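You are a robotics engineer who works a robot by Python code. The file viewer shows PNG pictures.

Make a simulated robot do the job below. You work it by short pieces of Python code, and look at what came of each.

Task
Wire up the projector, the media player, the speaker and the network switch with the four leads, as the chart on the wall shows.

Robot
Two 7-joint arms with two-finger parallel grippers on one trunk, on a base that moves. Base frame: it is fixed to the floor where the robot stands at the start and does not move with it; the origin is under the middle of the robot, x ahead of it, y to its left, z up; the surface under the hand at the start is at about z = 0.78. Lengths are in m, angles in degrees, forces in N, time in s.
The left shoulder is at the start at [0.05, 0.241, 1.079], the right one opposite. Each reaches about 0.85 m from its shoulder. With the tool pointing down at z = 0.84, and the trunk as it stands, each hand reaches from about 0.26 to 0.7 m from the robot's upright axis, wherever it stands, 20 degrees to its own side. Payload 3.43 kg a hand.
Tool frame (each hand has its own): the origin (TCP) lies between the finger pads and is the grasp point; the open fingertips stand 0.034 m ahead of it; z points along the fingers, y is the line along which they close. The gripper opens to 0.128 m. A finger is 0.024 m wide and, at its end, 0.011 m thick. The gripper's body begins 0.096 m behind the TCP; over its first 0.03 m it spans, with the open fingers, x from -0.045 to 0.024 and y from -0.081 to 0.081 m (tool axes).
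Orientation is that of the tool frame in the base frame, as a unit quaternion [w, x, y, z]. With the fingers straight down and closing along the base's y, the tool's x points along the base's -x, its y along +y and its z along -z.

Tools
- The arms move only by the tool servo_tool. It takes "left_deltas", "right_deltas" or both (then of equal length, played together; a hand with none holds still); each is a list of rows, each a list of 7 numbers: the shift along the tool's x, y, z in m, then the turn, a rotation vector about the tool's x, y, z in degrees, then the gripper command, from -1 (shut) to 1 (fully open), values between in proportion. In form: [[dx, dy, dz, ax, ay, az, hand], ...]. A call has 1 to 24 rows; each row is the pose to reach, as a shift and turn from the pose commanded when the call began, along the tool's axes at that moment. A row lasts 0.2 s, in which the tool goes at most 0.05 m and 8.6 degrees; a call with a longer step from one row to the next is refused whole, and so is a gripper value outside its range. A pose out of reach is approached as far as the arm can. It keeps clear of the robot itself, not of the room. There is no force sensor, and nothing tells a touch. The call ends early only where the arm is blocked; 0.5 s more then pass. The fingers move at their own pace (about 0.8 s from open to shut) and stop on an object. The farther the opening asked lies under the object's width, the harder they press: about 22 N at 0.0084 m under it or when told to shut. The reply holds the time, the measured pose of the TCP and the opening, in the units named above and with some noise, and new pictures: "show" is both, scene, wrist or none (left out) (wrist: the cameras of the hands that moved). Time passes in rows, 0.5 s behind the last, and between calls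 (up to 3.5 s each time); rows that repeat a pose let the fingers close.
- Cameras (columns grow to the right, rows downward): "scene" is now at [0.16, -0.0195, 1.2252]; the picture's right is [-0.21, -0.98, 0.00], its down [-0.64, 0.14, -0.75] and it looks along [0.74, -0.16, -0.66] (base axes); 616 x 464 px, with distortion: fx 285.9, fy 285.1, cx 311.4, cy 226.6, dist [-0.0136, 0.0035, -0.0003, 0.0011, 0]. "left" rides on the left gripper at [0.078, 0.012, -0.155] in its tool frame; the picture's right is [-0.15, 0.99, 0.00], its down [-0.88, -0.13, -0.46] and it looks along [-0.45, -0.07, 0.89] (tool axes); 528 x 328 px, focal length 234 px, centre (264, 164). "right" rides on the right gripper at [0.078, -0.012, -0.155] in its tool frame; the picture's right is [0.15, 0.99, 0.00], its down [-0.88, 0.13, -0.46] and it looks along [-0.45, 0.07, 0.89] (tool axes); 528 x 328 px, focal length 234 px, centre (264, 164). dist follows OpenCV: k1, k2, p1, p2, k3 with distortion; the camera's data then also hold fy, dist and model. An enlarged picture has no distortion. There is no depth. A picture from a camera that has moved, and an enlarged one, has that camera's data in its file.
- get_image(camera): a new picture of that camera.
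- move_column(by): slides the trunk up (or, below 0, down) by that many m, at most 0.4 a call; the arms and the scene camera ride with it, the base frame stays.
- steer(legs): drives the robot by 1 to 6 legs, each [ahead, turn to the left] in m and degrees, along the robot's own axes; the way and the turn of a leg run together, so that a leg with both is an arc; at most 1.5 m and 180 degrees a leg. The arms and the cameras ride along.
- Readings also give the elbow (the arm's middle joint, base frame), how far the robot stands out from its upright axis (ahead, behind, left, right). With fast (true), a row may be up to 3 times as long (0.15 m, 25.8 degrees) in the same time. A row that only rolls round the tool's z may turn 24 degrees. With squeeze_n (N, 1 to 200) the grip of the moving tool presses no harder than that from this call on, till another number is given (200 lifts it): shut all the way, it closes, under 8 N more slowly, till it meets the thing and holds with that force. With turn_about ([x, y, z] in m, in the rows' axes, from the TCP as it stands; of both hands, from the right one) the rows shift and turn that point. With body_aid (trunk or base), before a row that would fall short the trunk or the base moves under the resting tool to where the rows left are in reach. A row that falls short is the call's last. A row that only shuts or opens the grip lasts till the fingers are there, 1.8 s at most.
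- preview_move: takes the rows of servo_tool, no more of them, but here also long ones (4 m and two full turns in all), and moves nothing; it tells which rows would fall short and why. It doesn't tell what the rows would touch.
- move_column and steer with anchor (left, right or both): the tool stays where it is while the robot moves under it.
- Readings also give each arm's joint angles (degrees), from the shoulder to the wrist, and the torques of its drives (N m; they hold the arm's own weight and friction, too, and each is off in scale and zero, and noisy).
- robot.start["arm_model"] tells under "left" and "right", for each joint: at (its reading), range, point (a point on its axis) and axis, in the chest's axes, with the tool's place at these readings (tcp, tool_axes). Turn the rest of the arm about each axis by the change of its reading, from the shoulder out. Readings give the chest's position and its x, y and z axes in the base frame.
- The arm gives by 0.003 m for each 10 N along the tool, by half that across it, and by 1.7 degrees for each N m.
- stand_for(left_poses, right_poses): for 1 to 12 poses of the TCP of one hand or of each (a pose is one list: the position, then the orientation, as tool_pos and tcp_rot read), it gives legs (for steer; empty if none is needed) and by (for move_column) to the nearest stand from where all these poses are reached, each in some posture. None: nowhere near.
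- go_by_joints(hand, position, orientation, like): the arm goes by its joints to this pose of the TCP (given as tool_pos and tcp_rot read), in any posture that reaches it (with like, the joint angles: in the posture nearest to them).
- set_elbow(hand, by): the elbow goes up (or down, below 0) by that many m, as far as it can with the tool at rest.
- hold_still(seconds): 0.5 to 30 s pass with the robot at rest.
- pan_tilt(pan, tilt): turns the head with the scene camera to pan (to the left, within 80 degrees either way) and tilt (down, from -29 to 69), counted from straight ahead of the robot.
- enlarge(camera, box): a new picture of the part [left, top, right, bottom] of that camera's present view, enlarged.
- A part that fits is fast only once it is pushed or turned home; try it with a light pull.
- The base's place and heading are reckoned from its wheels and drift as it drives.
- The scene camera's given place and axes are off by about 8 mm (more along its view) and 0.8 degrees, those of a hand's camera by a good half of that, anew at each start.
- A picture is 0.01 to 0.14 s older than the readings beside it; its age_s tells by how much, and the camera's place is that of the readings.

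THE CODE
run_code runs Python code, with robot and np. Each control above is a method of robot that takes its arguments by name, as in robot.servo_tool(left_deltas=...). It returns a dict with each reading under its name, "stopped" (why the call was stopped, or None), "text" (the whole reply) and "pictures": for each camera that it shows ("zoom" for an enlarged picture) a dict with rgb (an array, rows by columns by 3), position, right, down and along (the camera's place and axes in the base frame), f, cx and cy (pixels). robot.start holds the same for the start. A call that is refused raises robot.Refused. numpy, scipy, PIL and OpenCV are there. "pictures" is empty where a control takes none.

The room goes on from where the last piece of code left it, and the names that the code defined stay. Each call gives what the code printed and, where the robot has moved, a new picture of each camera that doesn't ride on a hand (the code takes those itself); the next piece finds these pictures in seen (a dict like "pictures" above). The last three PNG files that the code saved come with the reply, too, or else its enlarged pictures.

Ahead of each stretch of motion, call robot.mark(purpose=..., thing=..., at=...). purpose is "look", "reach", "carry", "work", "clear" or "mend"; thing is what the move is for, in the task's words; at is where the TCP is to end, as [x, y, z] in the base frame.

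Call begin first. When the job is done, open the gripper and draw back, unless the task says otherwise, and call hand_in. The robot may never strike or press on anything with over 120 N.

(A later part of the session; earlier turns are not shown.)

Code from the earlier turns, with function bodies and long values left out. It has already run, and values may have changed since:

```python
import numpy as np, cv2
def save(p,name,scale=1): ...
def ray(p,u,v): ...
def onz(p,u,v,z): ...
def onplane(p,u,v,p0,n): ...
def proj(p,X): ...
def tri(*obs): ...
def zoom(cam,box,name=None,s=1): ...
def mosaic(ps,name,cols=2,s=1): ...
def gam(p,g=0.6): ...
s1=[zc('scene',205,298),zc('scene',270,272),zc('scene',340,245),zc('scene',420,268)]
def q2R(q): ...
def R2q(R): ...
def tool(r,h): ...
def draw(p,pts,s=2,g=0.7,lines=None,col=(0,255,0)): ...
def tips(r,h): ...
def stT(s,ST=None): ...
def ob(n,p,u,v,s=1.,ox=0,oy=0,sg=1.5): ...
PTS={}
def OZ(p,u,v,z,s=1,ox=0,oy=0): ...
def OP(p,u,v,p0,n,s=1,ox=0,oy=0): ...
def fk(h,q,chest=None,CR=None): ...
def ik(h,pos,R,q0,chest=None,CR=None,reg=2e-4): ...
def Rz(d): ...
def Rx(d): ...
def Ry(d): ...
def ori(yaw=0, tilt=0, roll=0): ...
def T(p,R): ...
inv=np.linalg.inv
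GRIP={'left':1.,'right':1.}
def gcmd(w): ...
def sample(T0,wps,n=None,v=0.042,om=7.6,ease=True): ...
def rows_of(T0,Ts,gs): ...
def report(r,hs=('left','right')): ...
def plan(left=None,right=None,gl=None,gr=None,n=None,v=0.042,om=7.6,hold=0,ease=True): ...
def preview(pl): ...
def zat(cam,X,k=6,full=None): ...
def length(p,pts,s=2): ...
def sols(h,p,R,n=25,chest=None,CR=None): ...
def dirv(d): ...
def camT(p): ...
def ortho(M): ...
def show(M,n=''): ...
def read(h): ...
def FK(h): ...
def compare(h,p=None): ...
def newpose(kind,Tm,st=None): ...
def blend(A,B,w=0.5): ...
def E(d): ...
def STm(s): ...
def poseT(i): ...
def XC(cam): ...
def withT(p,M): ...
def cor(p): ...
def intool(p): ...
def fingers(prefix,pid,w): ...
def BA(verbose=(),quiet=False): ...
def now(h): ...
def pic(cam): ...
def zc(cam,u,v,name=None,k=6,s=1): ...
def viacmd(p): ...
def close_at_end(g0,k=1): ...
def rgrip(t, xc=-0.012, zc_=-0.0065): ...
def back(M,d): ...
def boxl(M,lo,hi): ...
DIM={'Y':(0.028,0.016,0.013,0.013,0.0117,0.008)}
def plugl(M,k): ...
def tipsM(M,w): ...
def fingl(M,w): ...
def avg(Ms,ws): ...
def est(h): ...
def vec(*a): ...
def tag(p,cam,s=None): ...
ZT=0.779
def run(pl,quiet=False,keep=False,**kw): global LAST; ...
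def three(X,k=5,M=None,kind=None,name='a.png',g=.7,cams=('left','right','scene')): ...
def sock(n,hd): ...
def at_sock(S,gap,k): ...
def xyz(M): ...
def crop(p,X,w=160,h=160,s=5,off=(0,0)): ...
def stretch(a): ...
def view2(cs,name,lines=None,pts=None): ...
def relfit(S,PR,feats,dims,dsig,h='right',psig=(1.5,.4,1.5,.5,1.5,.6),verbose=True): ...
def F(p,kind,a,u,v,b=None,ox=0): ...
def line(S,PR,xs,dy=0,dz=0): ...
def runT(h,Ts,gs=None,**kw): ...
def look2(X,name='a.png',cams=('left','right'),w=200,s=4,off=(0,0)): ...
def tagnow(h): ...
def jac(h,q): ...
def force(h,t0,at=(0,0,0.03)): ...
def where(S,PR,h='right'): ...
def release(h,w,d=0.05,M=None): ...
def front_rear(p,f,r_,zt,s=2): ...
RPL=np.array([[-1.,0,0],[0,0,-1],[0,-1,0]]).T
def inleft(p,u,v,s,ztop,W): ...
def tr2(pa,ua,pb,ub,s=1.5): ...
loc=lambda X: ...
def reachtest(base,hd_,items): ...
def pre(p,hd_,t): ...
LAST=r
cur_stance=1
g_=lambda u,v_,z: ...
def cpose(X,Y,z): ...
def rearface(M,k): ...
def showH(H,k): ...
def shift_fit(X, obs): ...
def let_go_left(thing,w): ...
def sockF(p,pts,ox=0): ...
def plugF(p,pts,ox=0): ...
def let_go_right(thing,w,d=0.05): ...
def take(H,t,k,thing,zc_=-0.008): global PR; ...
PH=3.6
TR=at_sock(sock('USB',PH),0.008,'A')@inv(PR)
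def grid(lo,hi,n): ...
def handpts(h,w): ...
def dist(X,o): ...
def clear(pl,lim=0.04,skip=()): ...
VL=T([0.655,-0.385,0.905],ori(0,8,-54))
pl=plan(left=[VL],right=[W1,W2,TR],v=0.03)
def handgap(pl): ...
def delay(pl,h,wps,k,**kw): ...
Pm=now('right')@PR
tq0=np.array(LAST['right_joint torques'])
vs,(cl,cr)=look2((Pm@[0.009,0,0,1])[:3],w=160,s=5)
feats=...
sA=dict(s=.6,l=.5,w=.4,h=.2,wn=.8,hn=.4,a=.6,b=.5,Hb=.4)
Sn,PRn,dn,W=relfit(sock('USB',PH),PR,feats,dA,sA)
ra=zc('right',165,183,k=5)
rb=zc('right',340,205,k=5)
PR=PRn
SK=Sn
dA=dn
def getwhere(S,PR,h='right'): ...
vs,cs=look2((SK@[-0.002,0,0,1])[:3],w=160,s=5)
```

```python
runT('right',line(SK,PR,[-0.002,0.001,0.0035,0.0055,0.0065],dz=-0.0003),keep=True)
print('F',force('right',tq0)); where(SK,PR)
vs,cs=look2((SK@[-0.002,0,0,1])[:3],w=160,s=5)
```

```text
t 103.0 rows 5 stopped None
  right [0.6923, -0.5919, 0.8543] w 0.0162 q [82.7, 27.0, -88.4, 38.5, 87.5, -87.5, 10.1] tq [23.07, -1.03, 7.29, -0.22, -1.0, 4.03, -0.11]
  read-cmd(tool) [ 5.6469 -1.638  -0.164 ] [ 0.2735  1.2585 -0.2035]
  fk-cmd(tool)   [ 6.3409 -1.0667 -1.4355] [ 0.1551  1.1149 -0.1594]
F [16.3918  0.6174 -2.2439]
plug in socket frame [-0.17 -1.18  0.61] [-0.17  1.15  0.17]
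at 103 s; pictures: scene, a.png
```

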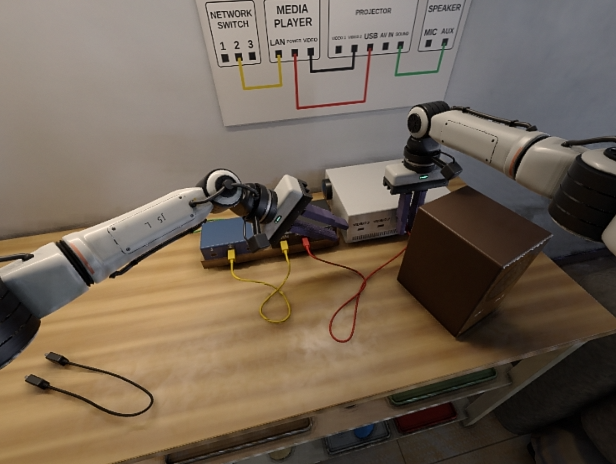

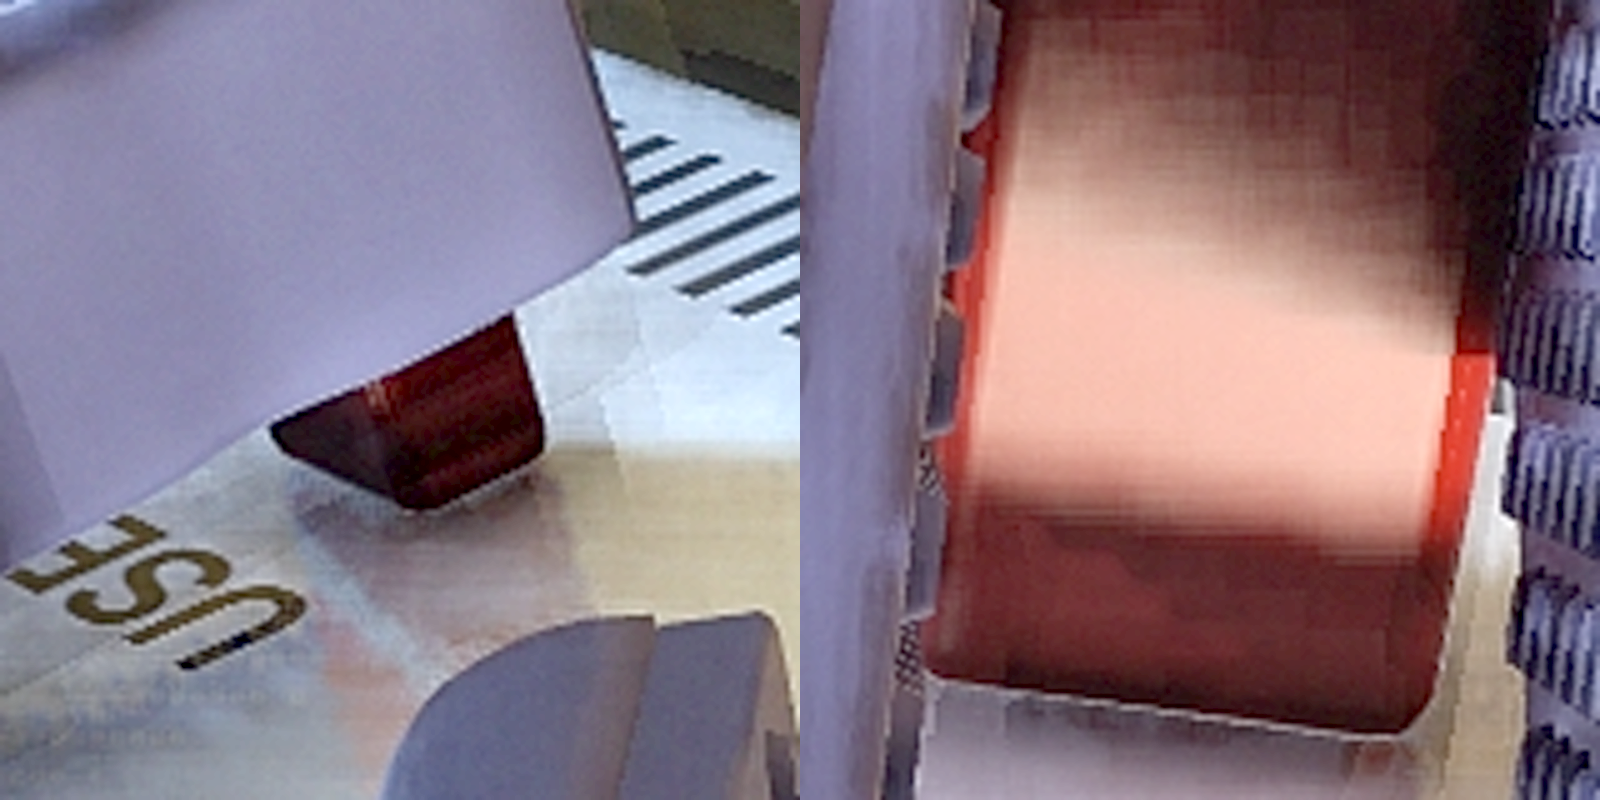

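```python
runT('right',line(SK,PR,[0.002,-0.0025]),keep=True,quiet=True)
print('F',force('right',tq0)); where(SK,PR)
vs,cs=look2((SK@[-0.002,0,0,1])[:3],w=160,s=5)
BA(['V1','V2','USB','AVIN','VIDEO','POWER'],quiet=True)
a_=PTS['AVIN']-PTS['V1']; PH=np.degrees(np.arctan2(a_[0],-a_[1])); print('proj heading',PH)
PTS['SOUND']=onplane(cor(ra),250.5/1.5,216.5/1.5,PTS['AVIN'],dirv(PH)); print(PTS['SOUND'])
```

```text
t 103.6 rows 2 stopped None
  right [0.6915, -0.5904, 0.8543] w 0.0162 q [83.1, 29.9, -90.3, 44.2, 88.3, -85.4, 13.1] tq [18.34, 0.37, 5.78, 1.13, 0.42, -0.87, -0.06]
F [-2.7068  1.3422  1.1067]
plug in socket frame [-0.85 -0.92 -0.23] [-0.35 -0.21  0.07]
V1 [ 0.7133 -0.4788  0.8278] [0.7 0.5 0.6] s0.4 s1.4 l1.1 s0.6 s0.5 r0.6 r0.2 l0.5
V2 [ 0.7171 -0.5307  0.8271] [0.9 0.7 0.7] s0.1 l0.8 s0.3 s0.4 r0.6 l0.4
USB [ 0.7201 -0.5832  0.8275] [0.8 0.6 0.7] l0.5 s0.7 r0.3 l0.7
POWER [ 0.705  -0.3389  0.8271] [0.7 0.5 0.6] l0.9 s0.5 s0.7 s0.3 r1.2
VIDEO [ 0.7079 -0.389   0.8277] [1.  0.6 0.9] s0.2 s0.4 s0.1 r0.2
AVIN [ 0.7234 -0.6359  0.8276] [1.  0.8 0.9] r0.1 l0.1 s0.3
proj heading 3.676776560633039
[ 0.7268 -0.6878  0.8272]
at 104 s; pictures: scene, a.png
```

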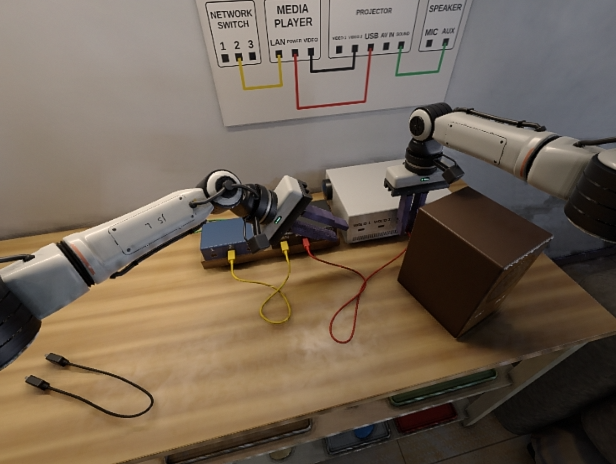

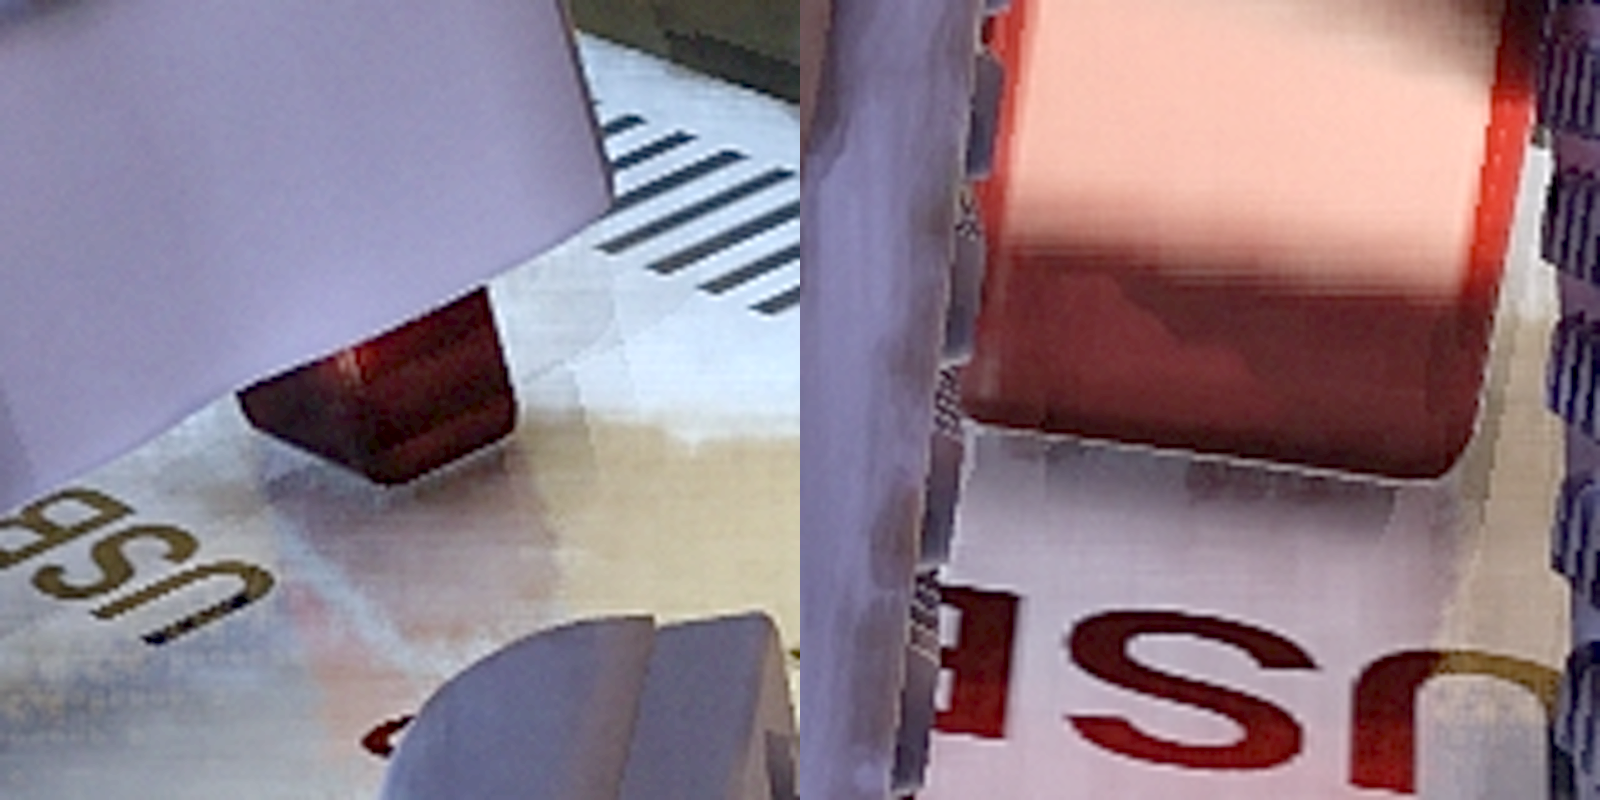

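```python
let_go_right('red lead in projector USB',0.027)
DIM['B']=(0.030,0.021,0.0115,0.0095,0.014,0.0046)
hB=63; gB=PTS['Bf']+dirv(hB)*0.016
H6=T([0.60,-0.29,0.92],Rz(8)@Rx(45)); Wr=back(H6@rgrip(-2),0.045)
robot.mark(purpose='reach',thing='black lead, first plug',at=[float(gB[0]),float(gB[1]),0.817])
HL=T([gB[0],gB[1],0.865],ori(hB)); mid=blend(now('left'),HL,0.45); mid[2,3]+=0.05
W1=T([0.665,-0.48,0.955],ori(5,-2,10))
pl=plan(left=[mid,HL],right=[W1,Wr],gl=gcmd(0.025),gr=gcmd(0.038)); delay(pl,'right',[W1,Wr],2); clear(pl); handgap(pl); preview(pl)
```

```text
t 105.1 rows 4 stopped None
  right [0.6923, -0.5902, 0.9034] w 0.0269 q [87.4, 30.0, -88.5, 44.6, 88.2, -90.8, 13.2] tq [18.06, -0.58, 5.39, 0.36, -0.01, -0.23, -0.11]
left clear: {('tip', 'player'): (38, 1)} q [  94.   67. -106.   91.  -89.   78.  -96.]
right clear: {('tip', 'proj'): (11, 1), ('finger', 'proj'): (22, 1)} q [ 74.  39. -70.  82. 115. -75.  31.]
hand gap [146, 176, 205, 229, 250, 268, 286, 305, 324, 345, 363, 373, 384, 385, 384]
15 rows: every row is in reach
at 105 s; pictures: scene
```

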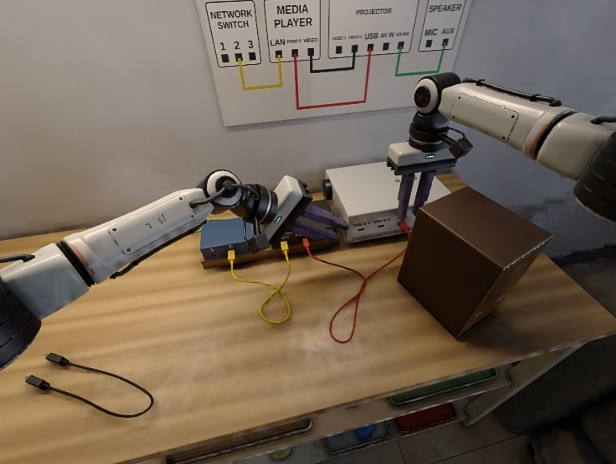

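```python
run(pl); print(LAST['right_elbow'])
lc=zat('left',PTS['Bf'],k=5); sf=zat('scene',(now('left')@[0,0,0.05,1])[:3])
save(draw(cor(lc),[PTS['Bf'],PTS['Bn']],2,g=.55),'a.png'); save(draw(cor(sf),tipsM(now('left'),0.025)+[PTS['Bf'],PTS['Bn']],1.6,g=.55),'b.png')
```

```text
t 108.9 rows 15 stopped None
  left [0.516, 0.1497, 0.8623] w 0.0249 q [94.1, 66.7, -107.2, 90.4, -88.2, 76.5, -96.1] tq [12.41, -0.08, 7.99, -0.24, 0.13, -0.01, 0.04]
  read-cmd(tool) [-0.4611 -0.4245  2.7   ] [0.0754 0.3152 0.1632]
  fk-cmd(tool)   [0.1826 0.0805 3.2805] [0.0777 0.2157 0.2173]
  right [0.5812, -0.3506, 0.9722] w 0.0381 q [73.8, 39.0, -68.9, 81.6, 115.2, -75.3, 30.3] tq [15.78, 0.0, 7.89, 1.5, 0.64, 0.21, -0.01]
  read-cmd(tool) [-0.264   0.1003 -0.8607] [-0.3059 -0.0613  0.0655]
  fk-cmd(tool)   [ 0.829  -0.1702 -2.1698] [-0.3289 -0.0429  0.0298]
[0.3751, -0.6984, 1.098]
at 109 s; pictures: scene, a.png, b.png
```

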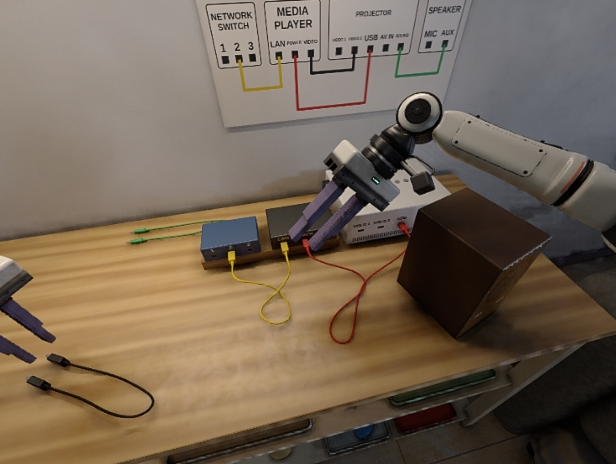

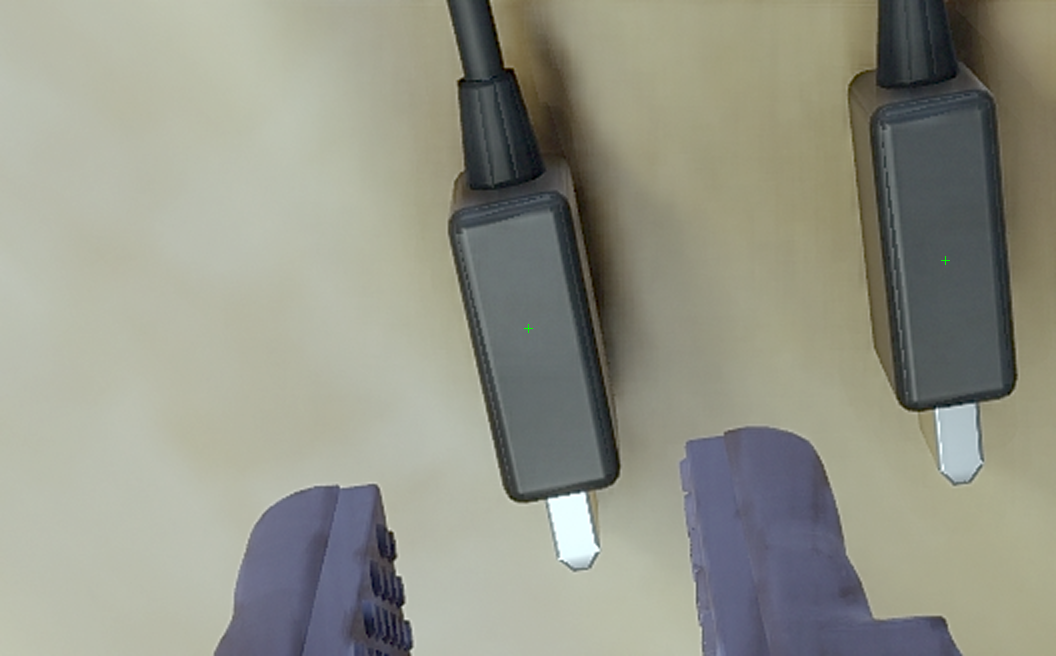

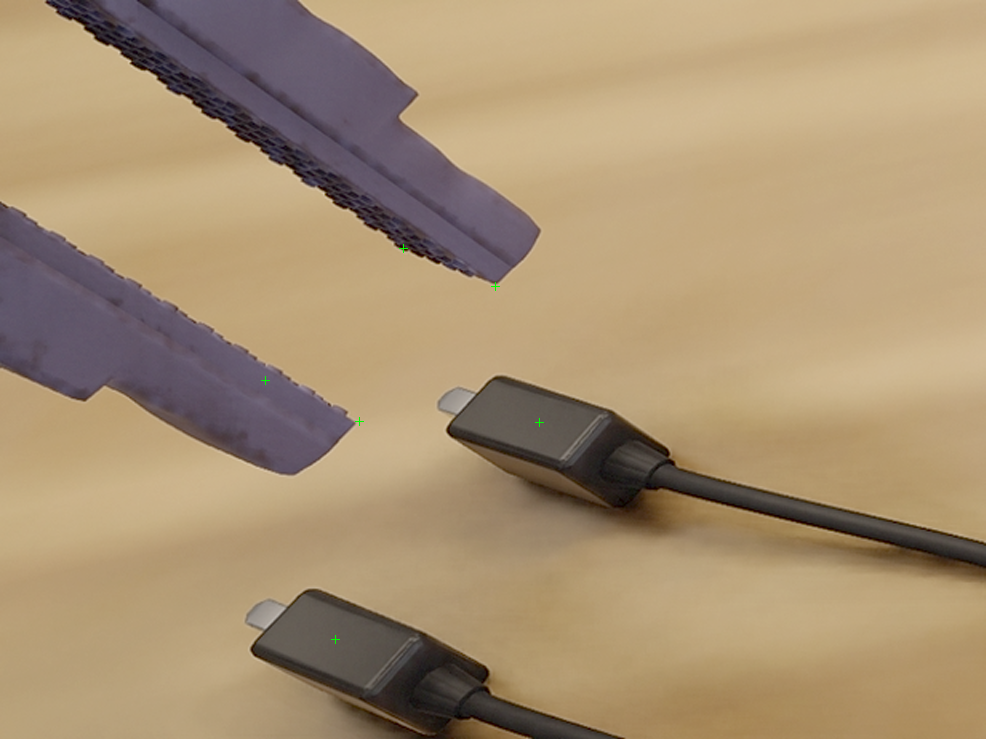

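```python
zt=0.8002
fr,hd=front_rear(lc,(567,494),(508,201),zt); c=cor(lc)
print('tip',np.linalg.norm((onz(c,579/2,570/2,zt-.0035)-onz(c,567/2,494/2,zt))[:2]),np.linalg.norm(onz(c,546/2,498/2,zt-.0035)-onz(c,591/2,491/2,zt-.0035)),np.linalg.norm(onz(c,501/2,475/2,zt)-onz(c,618/2,457/2,zt)))
g=fr+dirv(hd)*0.001; g[2]=ZT+0.034+0.005
robot.mark(purpose='reach',thing='black lead, first plug',at=[float(x) for x in g])
run(plan(left=[T(g+[0,0,0.02],ori(hd)),T(g,ori(hd))],v=0.025,hold=2,gl=close_at_end(GRIP['left'])))
zg=now('left')[2,3]; v0=zat('left',(now('left')@[0.005,0,0.022,1])[:3])
save(draw(cor(v0),None,2,g=.5),'a.png')
```

```text
[0.521  0.1575 0.8002] [0.5089 0.1307 0.8002] len 0.029347232727271078 head 65.66289130576558
tip 0.009507050877350695 0.004582941808620656 0.011659427102163744
t 110.4 rows 5 stopped None
  left [0.5158, 0.1521, 0.8197] w 0.0113 q [89.0, 65.0, -108.3, 88.2, -90.0, 71.0, -93.1] tq [11.57, 1.22, 7.59, -0.3, 0.09, -0.08, 0.0]
  read-cmd(tool) [-0.1931 -0.5268 -1.7   ] [-0.1302 -0.2206 -0.0037]
  fk-cmd(tool)   [ 1.5716 -0.2689 -1.1762] [-0.2251 -0.1587 -0.0406]
at 110 s; pictures: scene, a.png
```

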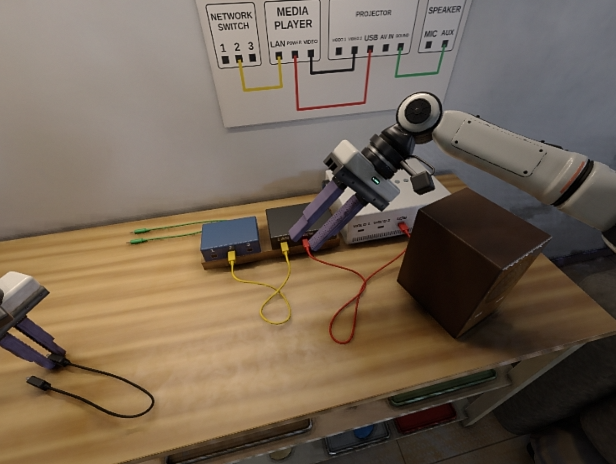

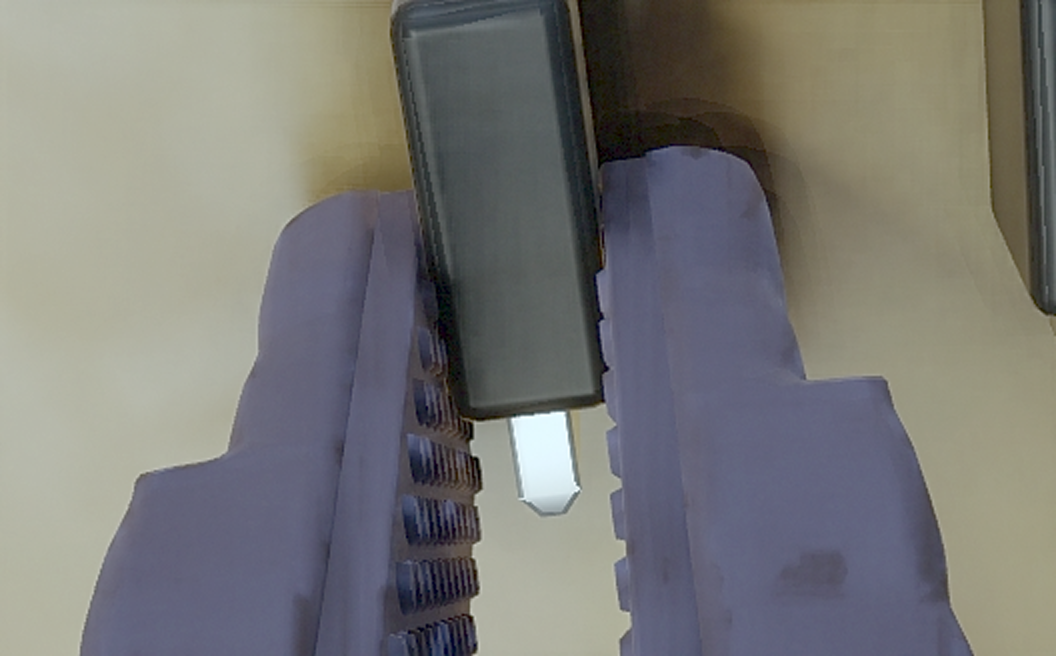

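```python
DIM['B']=(0.0295,0.021,0.012,0.0095,0.014,0.0046)
f_=onz(intool(v0),538/2,411/2,zg-0.8002); print(f_,zg)
PL=T([f_[0],0,f_[2]+0.010],RPL); TLh=H6@inv(PL); XC_=-(0.012-f_[0])-0.002
L_=now('left'); m1=T(L_[:3,3]+[0.008,-0.018,0.05],ori(hd-7,0,-2)); m2=blend(m1,TLh,0.45); m2[:3,3]+=[0.02,0.0,0.03]
robot.mark(purpose='carry',thing='black lead, first plug (pass to right hand)',at=xyz(TLh))
pl=plan(left=[m1,m2,TLh],v=0.032,om=7); preview(pl); run(pl)
H=now('left')@PL
v={c:zat(c,(H@[-0.015,0,0,1])[:3]) for c in ('left','right','scene')}
c1,c2=showH(H,'B'); save(draw(cor(v['left']),None,1.5,g=.5,lines=plugl(H,'B')),'b.png')
```

```text
[0.0001 0.     0.0188] 0.8190457403898753
17 rows: every row is in reach
t 114.9 rows 17 stopped None
  left [0.5927, -0.2747, 0.9417] w 0.0112 q [82.2, 33.0, -88.1, 87.5, -68.9, 49.4, -130.5] tq [15.23, 1.7, 9.01, 0.36, 0.56, -0.59, 0.02]
  read-cmd(tool) [-1.016  -0.1648 -1.6779] [ 0.3201 -0.0409  0.1509]
  fk-cmd(tool)   [ 0.1668  0.8506 -2.1436] [ 0.3702 -0.0056  0.0372]
at 115 s; pictures: scene, a.png, b.png
```

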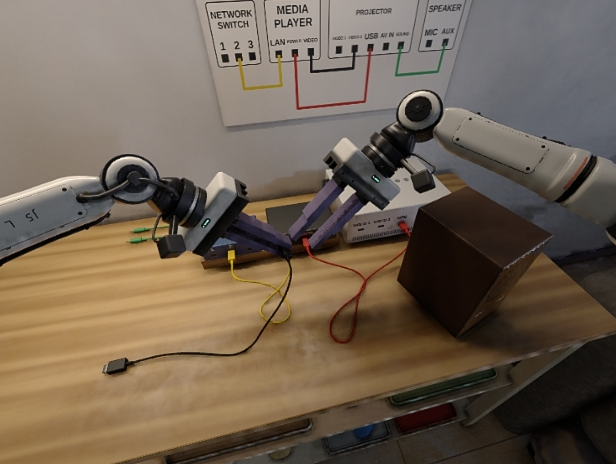

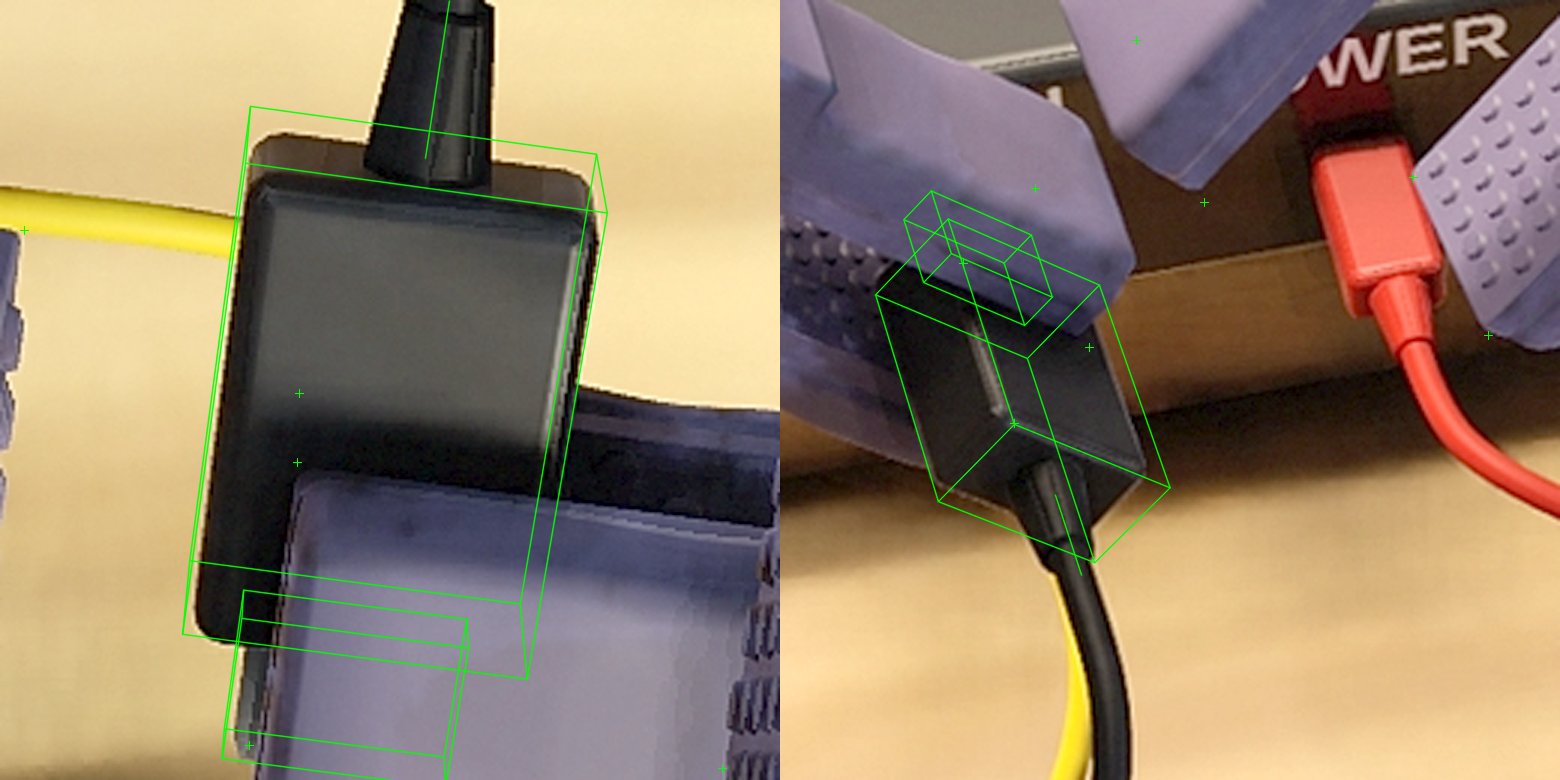

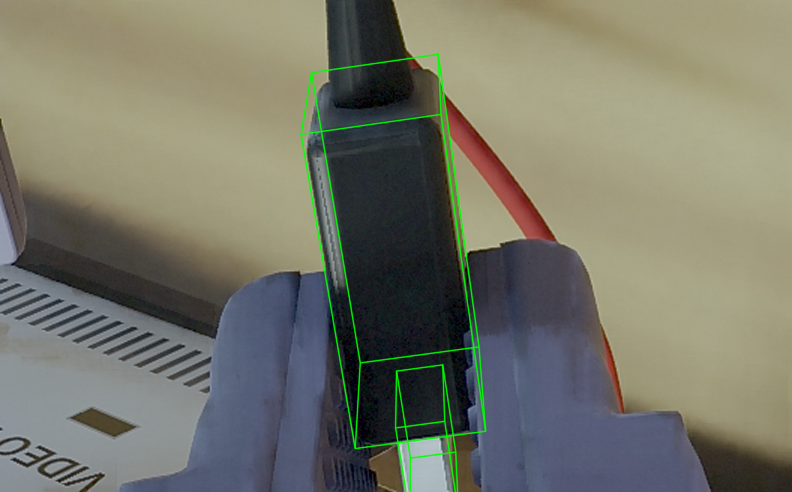

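```python
DIM['B']=(0.029,0.021,0.012,0.0095,0.014,0.0046)
d=shift_fit(rearface(H,'B'),[(c1,0,9),(c2,-8,-6)]); print(H[:3,:3].T@d*1000); H[:3,3]+=d
th='black lead, first plug (pass to right hand)'
take(H,-2,'B',th,zc_=-0.0075)
TR=at_sock(sock('V2',PH),0.007,'B')@inv(PR); print(TR[:3,3])
let_go_left(th,0.027)
VL=T([0.652,-0.345,0.905],ori(0,8,-54))
W1=T([0.62,-0.385,0.935],ori(6,-2,15)); W2=T([0.662,-0.47,0.888],TR[:3,:3])
pl=plan(left=[VL],right=[W1,W2,TR],v=0.03); delay(pl,'left',[VL],3); clear(pl); handgap(pl)
```

```text
shift [ 0.6789  0.5631 -0.2333] res [0.3 0.4 0.5 0.9]
[ 0.7503  0.1648 -0.4924]
t 116.6 rows 5 stopped None
  right [0.5743, -0.3164, 0.9401] w 0.0201 q [72.6, 35.5, -72.6, 82.5, 112.9, -70.0, 32.2] tq [16.66, 0.08, 8.2, 2.19, 0.81, 0.34, 0.02]
  read-cmd(tool) [-0.8877  0.1154 -0.3763] [0.0063 0.2341 0.1949]
  fk-cmd(tool)   [1.0457 0.7796 1.2315] [-0.0397  0.3014  0.0955]
[ 0.6755 -0.5333  0.8533]
t 118.1 rows 3 stopped None
  left [0.5869, -0.2454, 0.97] w 0.027 q [86.1, 37.8, -88.5, 90.5, -65.0, 51.8, -131.5] tq [14.95, 0.74, 8.88, 0.06, 0.52, -0.55, -0.01]
left clear: {('tip', 'player'): (35, 11)} q [  74.   18.  -84.   67.  -63.   43. -149.]
right clear: {('tip', 'proj'): (30, 11), ('tip', 'table'): (40, 11), ('finger', 'proj'): (28, 11), ('cam', 'speaker'): (14, 11)} q [ 84.  31. -92.  56.  89. -85.  24.]
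hand gap [11, 25, 44, 56, 65, 73, 81, 82, 86, 91, 94]
at 118 s; pictures: scene
```

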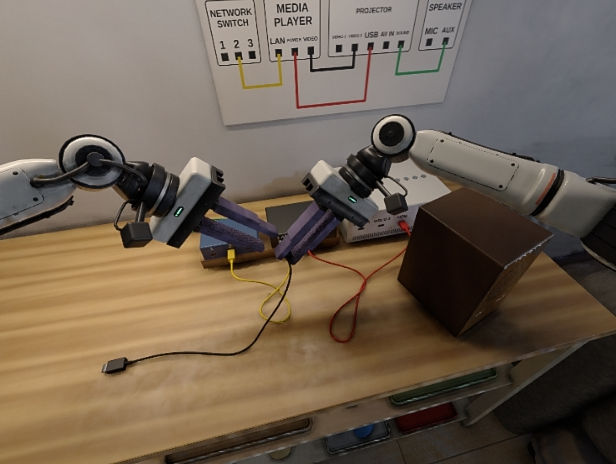

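```python
robot.mark(purpose='carry',thing='black lead to projector VIDEO 2',at=xyz(TR))
run(pl); print(LAST['right_elbow'])
Pm=now('right')@PR; tq0=np.array(LAST['right_joint torques'])
vs,(cl,cr)=look2((Pm@[0.009,0,0,1])[:3],w=160,s=5)
mosaic([gam(vs['left']),gam(vs['right'])],'b.png',s=1.5)
```

```text
t 120.7 rows 11 stopped None
  left [0.6474, -0.3521, 0.9056] w 0.027 q [73.8, 17.4, -83.5, 66.2, -64.4, 43.9, -148.6] tq [17.57, 1.01, 7.79, 1.99, 0.49, -0.63, 0.07]
  read-cmd(tool) [-0.6259 -1.1164  0.6088] [-0.353  -0.0825 -0.0126]
  fk-cmd(tool)   [-1.4192 -0.2137  0.8554] [-0.3463  0.0255 -0.0374]
  right [0.6723, -0.5399, 0.854] w 0.0201 q [84.0, 30.7, -91.7, 55.8, 89.1, -84.9, 23.5] tq [18.87, -0.21, 6.04, 0.95, -0.14, -0.24, 0.04]
  read-cmd(tool) [-1.7625 -0.6948 -0.7298] [-0.0376 -0.3944 -0.1117]
  fk-cmd(tool)   [-1.6951 -0.263  -0.587 ] [ 0.0828 -0.3555 -0.2209]
[0.4073, -0.6587, 1.1272]
at 121 s; pictures: scene, a.png, b.png
```

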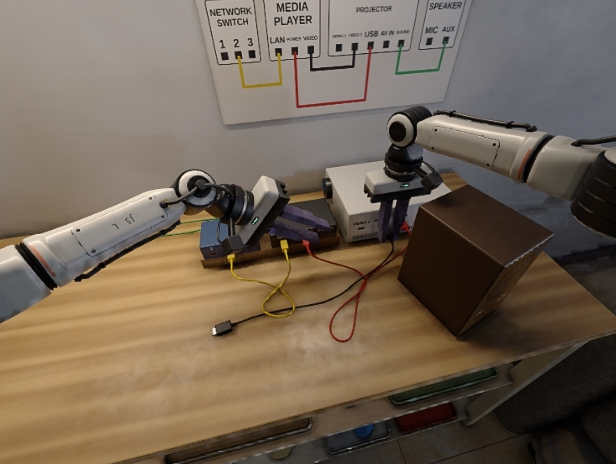

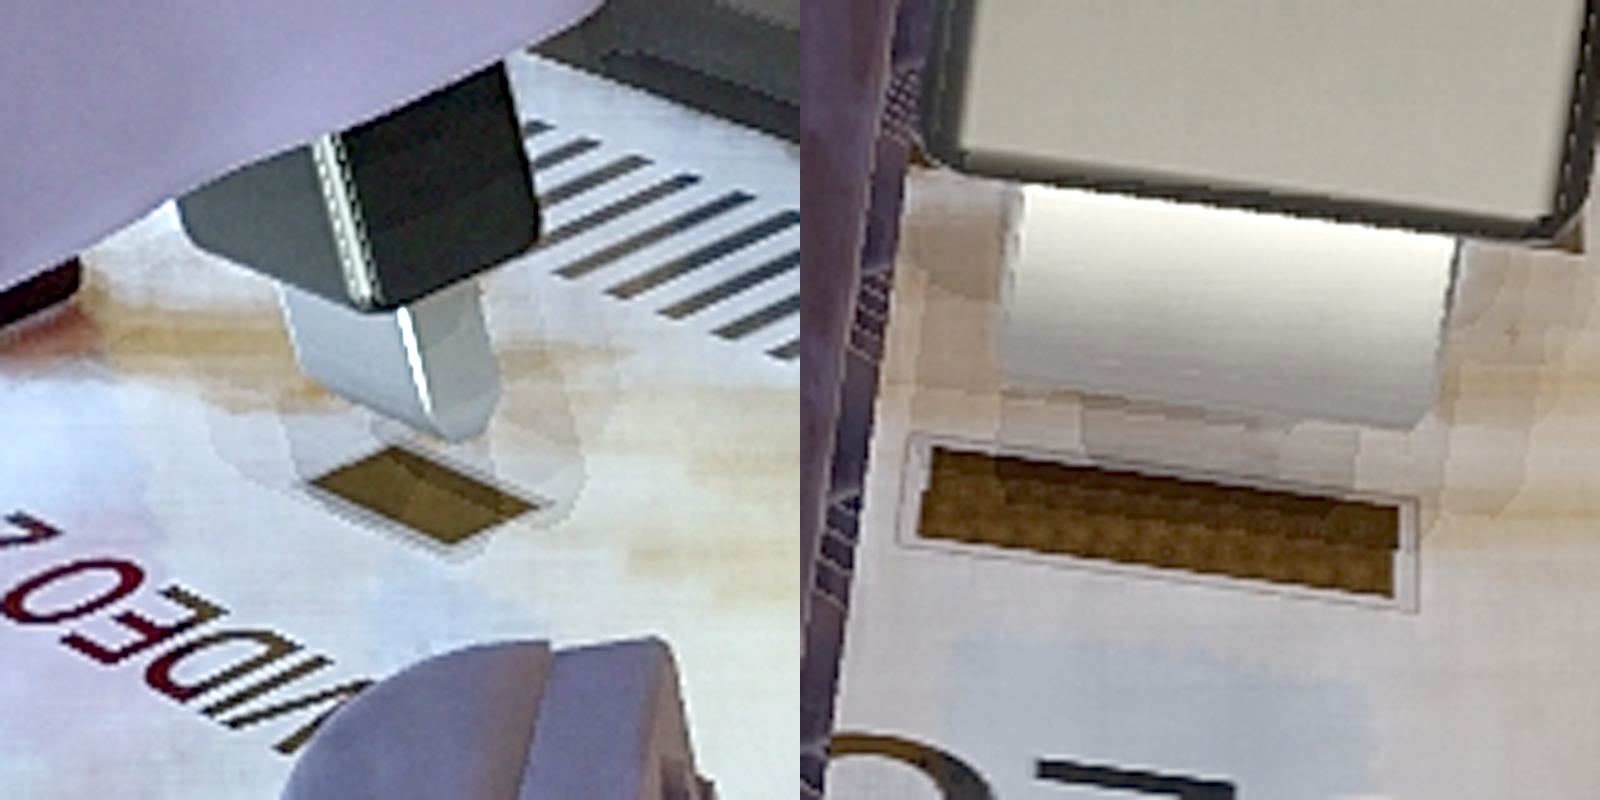

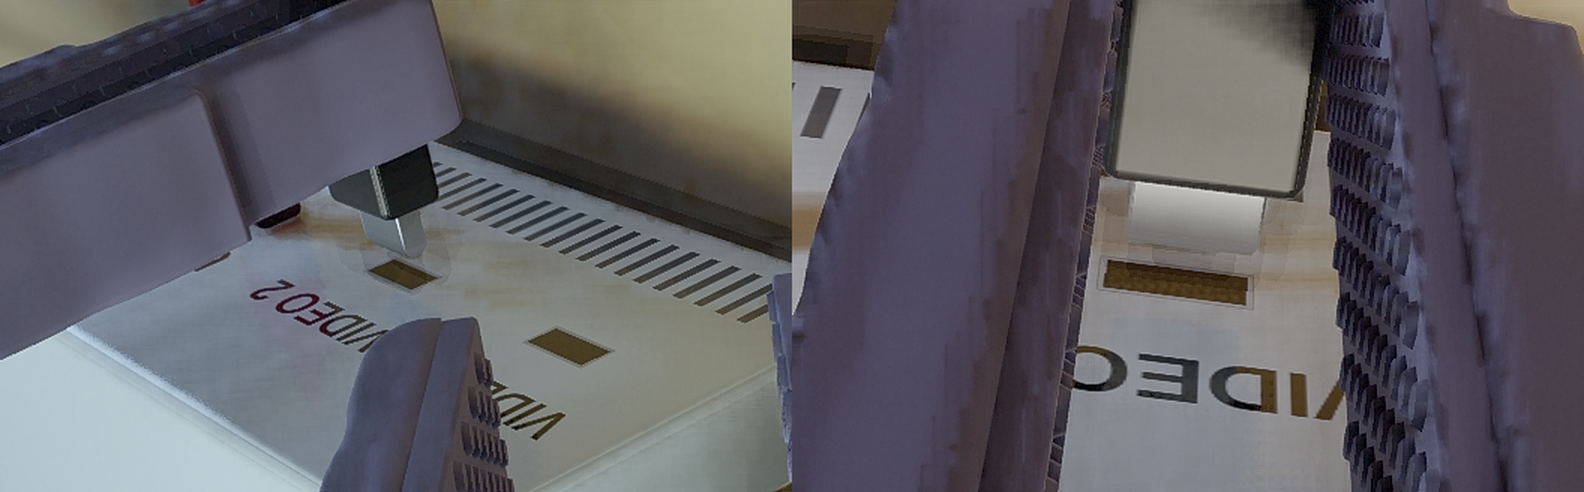

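```python
feats=sockF(cl,dict(tr=(308,483),tl=(452,546),bl=(540,507),br=(393,444)))+sockF(cr,dict(br=(931,446),bl=(1400,506),tl=(1395,600),tr=(916,536)),800)
feats+=plugF(cl,dict(e_tr=(280,290),s_tr=(303,368),e_tl=(403,312),s_tl=(430,416),e_bl=(478,285),s_bl=(501,390),n_tl=(455,443),B_1=(260,268)))
feats+=plugF(cr,dict(s_tr=(997,350),s_tl=(1438,402),e_tr=(1012,190),e_tl=(1461,240),n_tr=(1015,380),n_tl=(1410,430),B_1=(1030,184),B_2=(1470,236)),800)
dB=dict(s=0.0077,l=0.0095,w=0.0138,h=0.0046,wn=0.0122,hn=0.0018,a=0.0152,b=0.0057,Hb=0.011); sB=dict(s=.6,l=.5,w=.4,h=.2,wn=.8,hn=.4,a=.6,b=.5,Hb=.4)
Sn,PRn,dn,W=relfit(sock('V2',PH),PR,feats,dB,sB)
PR=PRn; SK=Sn; dB=dn; x0=getwhere(SK,PR)[0]; print(x0)
robot.mark(purpose='work',thing='black lead into projector VIDEO 2',at=xyz(line(SK,PR,[0])[0]))
runT('right',line(SK,PR,[-0.0135,-0.0115,-0.0095,-0.007,-0.0045]),keep=True)
print('F',force('right',tq0)); where(SK,PR)
vs,cs=look2((SK@[-0.002,0,0,1])[:3],w=160,s=5)
```

```text
res [-0.1 -0.4  0.1 -0.1  0.1 -0.3  0.3 -0.3 -0.5  0.2 -0.5  0.3  0.5 -0.1  0.5  0.4 -0.1 -0.7 -0.1  0.1  0.2  1.  -0.   0.6 -0.2 -0.  -0.4 -1.  -0.2
 -0.3 -0.2 -0.1  0.9  0.3 -0.5  0.4 -0.5 -0.3  0.3  0.1]
{'s': np.float64(7.63), 'l': np.float64(9.5), 'w': np.float64(13.82), 'h': np.float64(4.53), 'wn': np.float64(12.49), 'hn': np.float64(1.8), 'a': np.float64(15.21), 'b': np.float64(5.6), 'Hb': np.float64(10.93)}
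PR change [-0.54  0.22 -0.64  0.21 -0.27  0.55] S change [-0.56 -0.57  0.16  0.03  0.   -0.03]
shoulder in socket frame [-6.88  0.9  -0.    0.14 -0.6   0.76] +- [0.14 0.1  0.18 0.49 1.09 0.52]
-0.01413023846147499
t 122.0 rows 5 stopped None
  right [0.6782, -0.5388, 0.8548] w 0.0201 q [84.0, 27.6, -91.5, 49.8, 89.5, -86.2, 21.6] tq [19.12, -0.16, 6.42, -0.11, -0.45, 0.62, -0.05]
  read-cmd(tool) [ 3.9648  0.6797 -0.514 ] [0.1031 0.3423 0.2006]
  fk-cmd(tool)   [ 2.4142  0.174  -0.27  ] [0.1655 0.4392 0.2066]
F [ 3.3971  0.1769 -1.2878]
plug in socket frame [-7.48  0.18  0.27] [-0.15  0.42 -0.2 ]
at 122 s; pictures: scene, a.png
```

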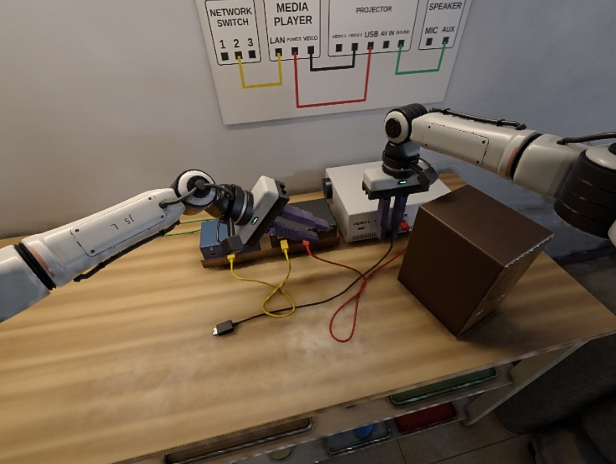

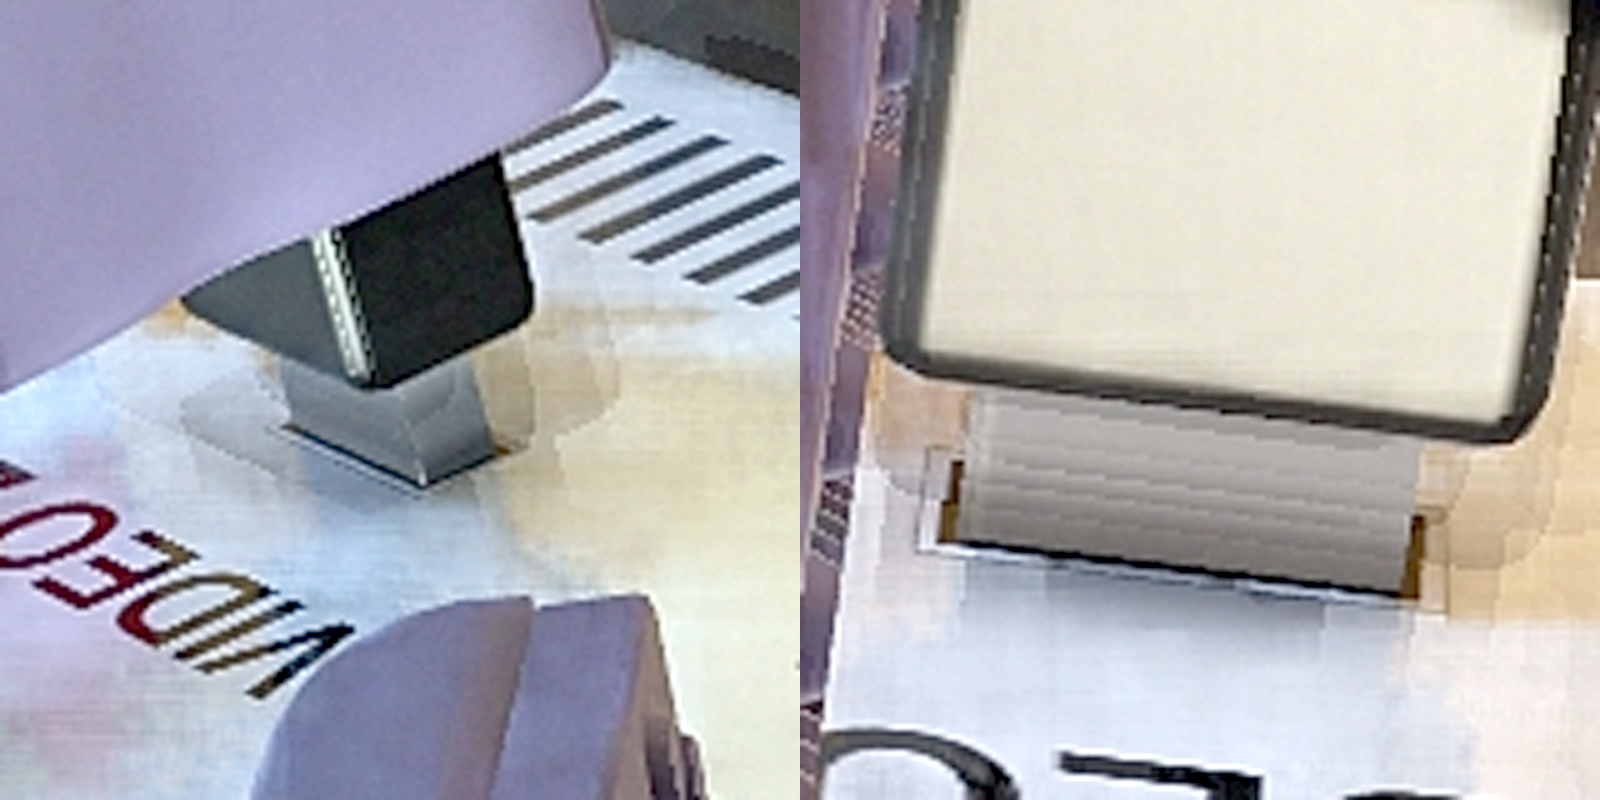

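```python
runT('right',line(SK,PR,[-0.0015,0.0015,0.004,0.006,0.0075],dz=-0.0003),keep=True)
print('F',force('right',tq0)); where(SK,PR)
vs,cs=look2((SK@[-0.002,0,0,1])[:3],w=200,s=4)
```

```text
t 123.2 rows 5 stopped None
  right [0.6865, -0.5384, 0.8551] w 0.0201 q [83.9, 24.2, -91.2, 43.1, 89.6, -87.2, 18.3] tq [23.29, -0.93, 7.45, -0.84, -1.26, 3.94, -0.01]
  read-cmd(tool) [ 7.6776  0.4983 -0.9582] [0.3051 1.2649 0.3184]
  fk-cmd(tool)   [ 7.5012 -0.3953 -0.5703] [0.3649 1.193  0.2242]
F [16.0787  1.5449 -2.4673]
plug in socket frame [-0.59 -0.35  0.18] [-0.35  1.21 -0.24]
at 123 s; pictures: scene, a.png
```

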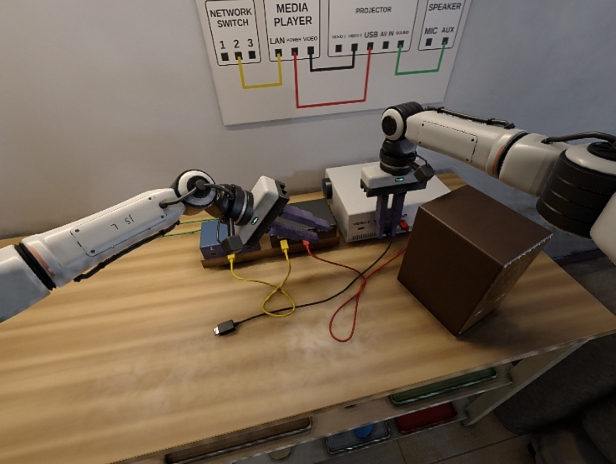

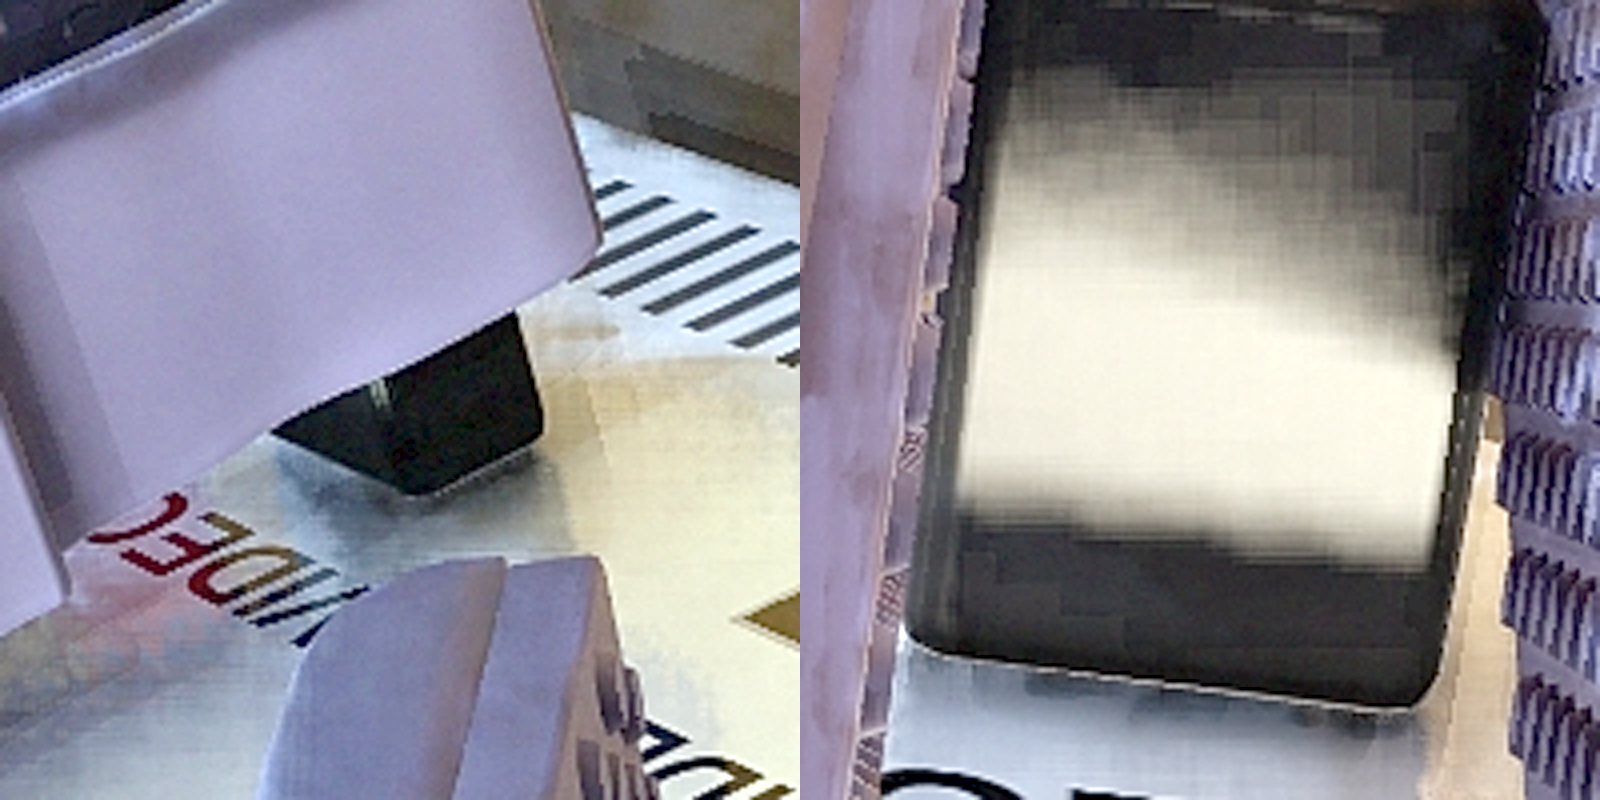

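```python
runT('right',line(SK,PR,[0.009,0.009],dz=-0.0003)+line(SK,PR,[0.003,-0.0022]),keep=True,quiet=True)
print('F',force('right',tq0)); where(SK,PR)
vs,cs=look2((SK@[-0.002,0,0,1])[:3],w=200,s=4)
b1=zc('scene',226,327); b2=zc('scene',300,290,k=2.5); mosaic([gam(b1,.6),b2],'b.png',s=1.4)
```

```text
t 124.3 rows 4 stopped None
  right [0.6865, -0.5395, 0.8542] w 0.0201 q [84.0, 26.5, -92.1, 47.7, 89.7, -85.3, 20.7] tq [18.96, 0.58, 6.24, 1.39, 0.52, -1.31, -0.03]
F [-4.5509  0.5905  2.9254]
plug in socket frame [-0.44 -0.17  0.13] [-0.29 -0.03 -0.26]
at 124 s; pictures: scene, a.png, b.png
```

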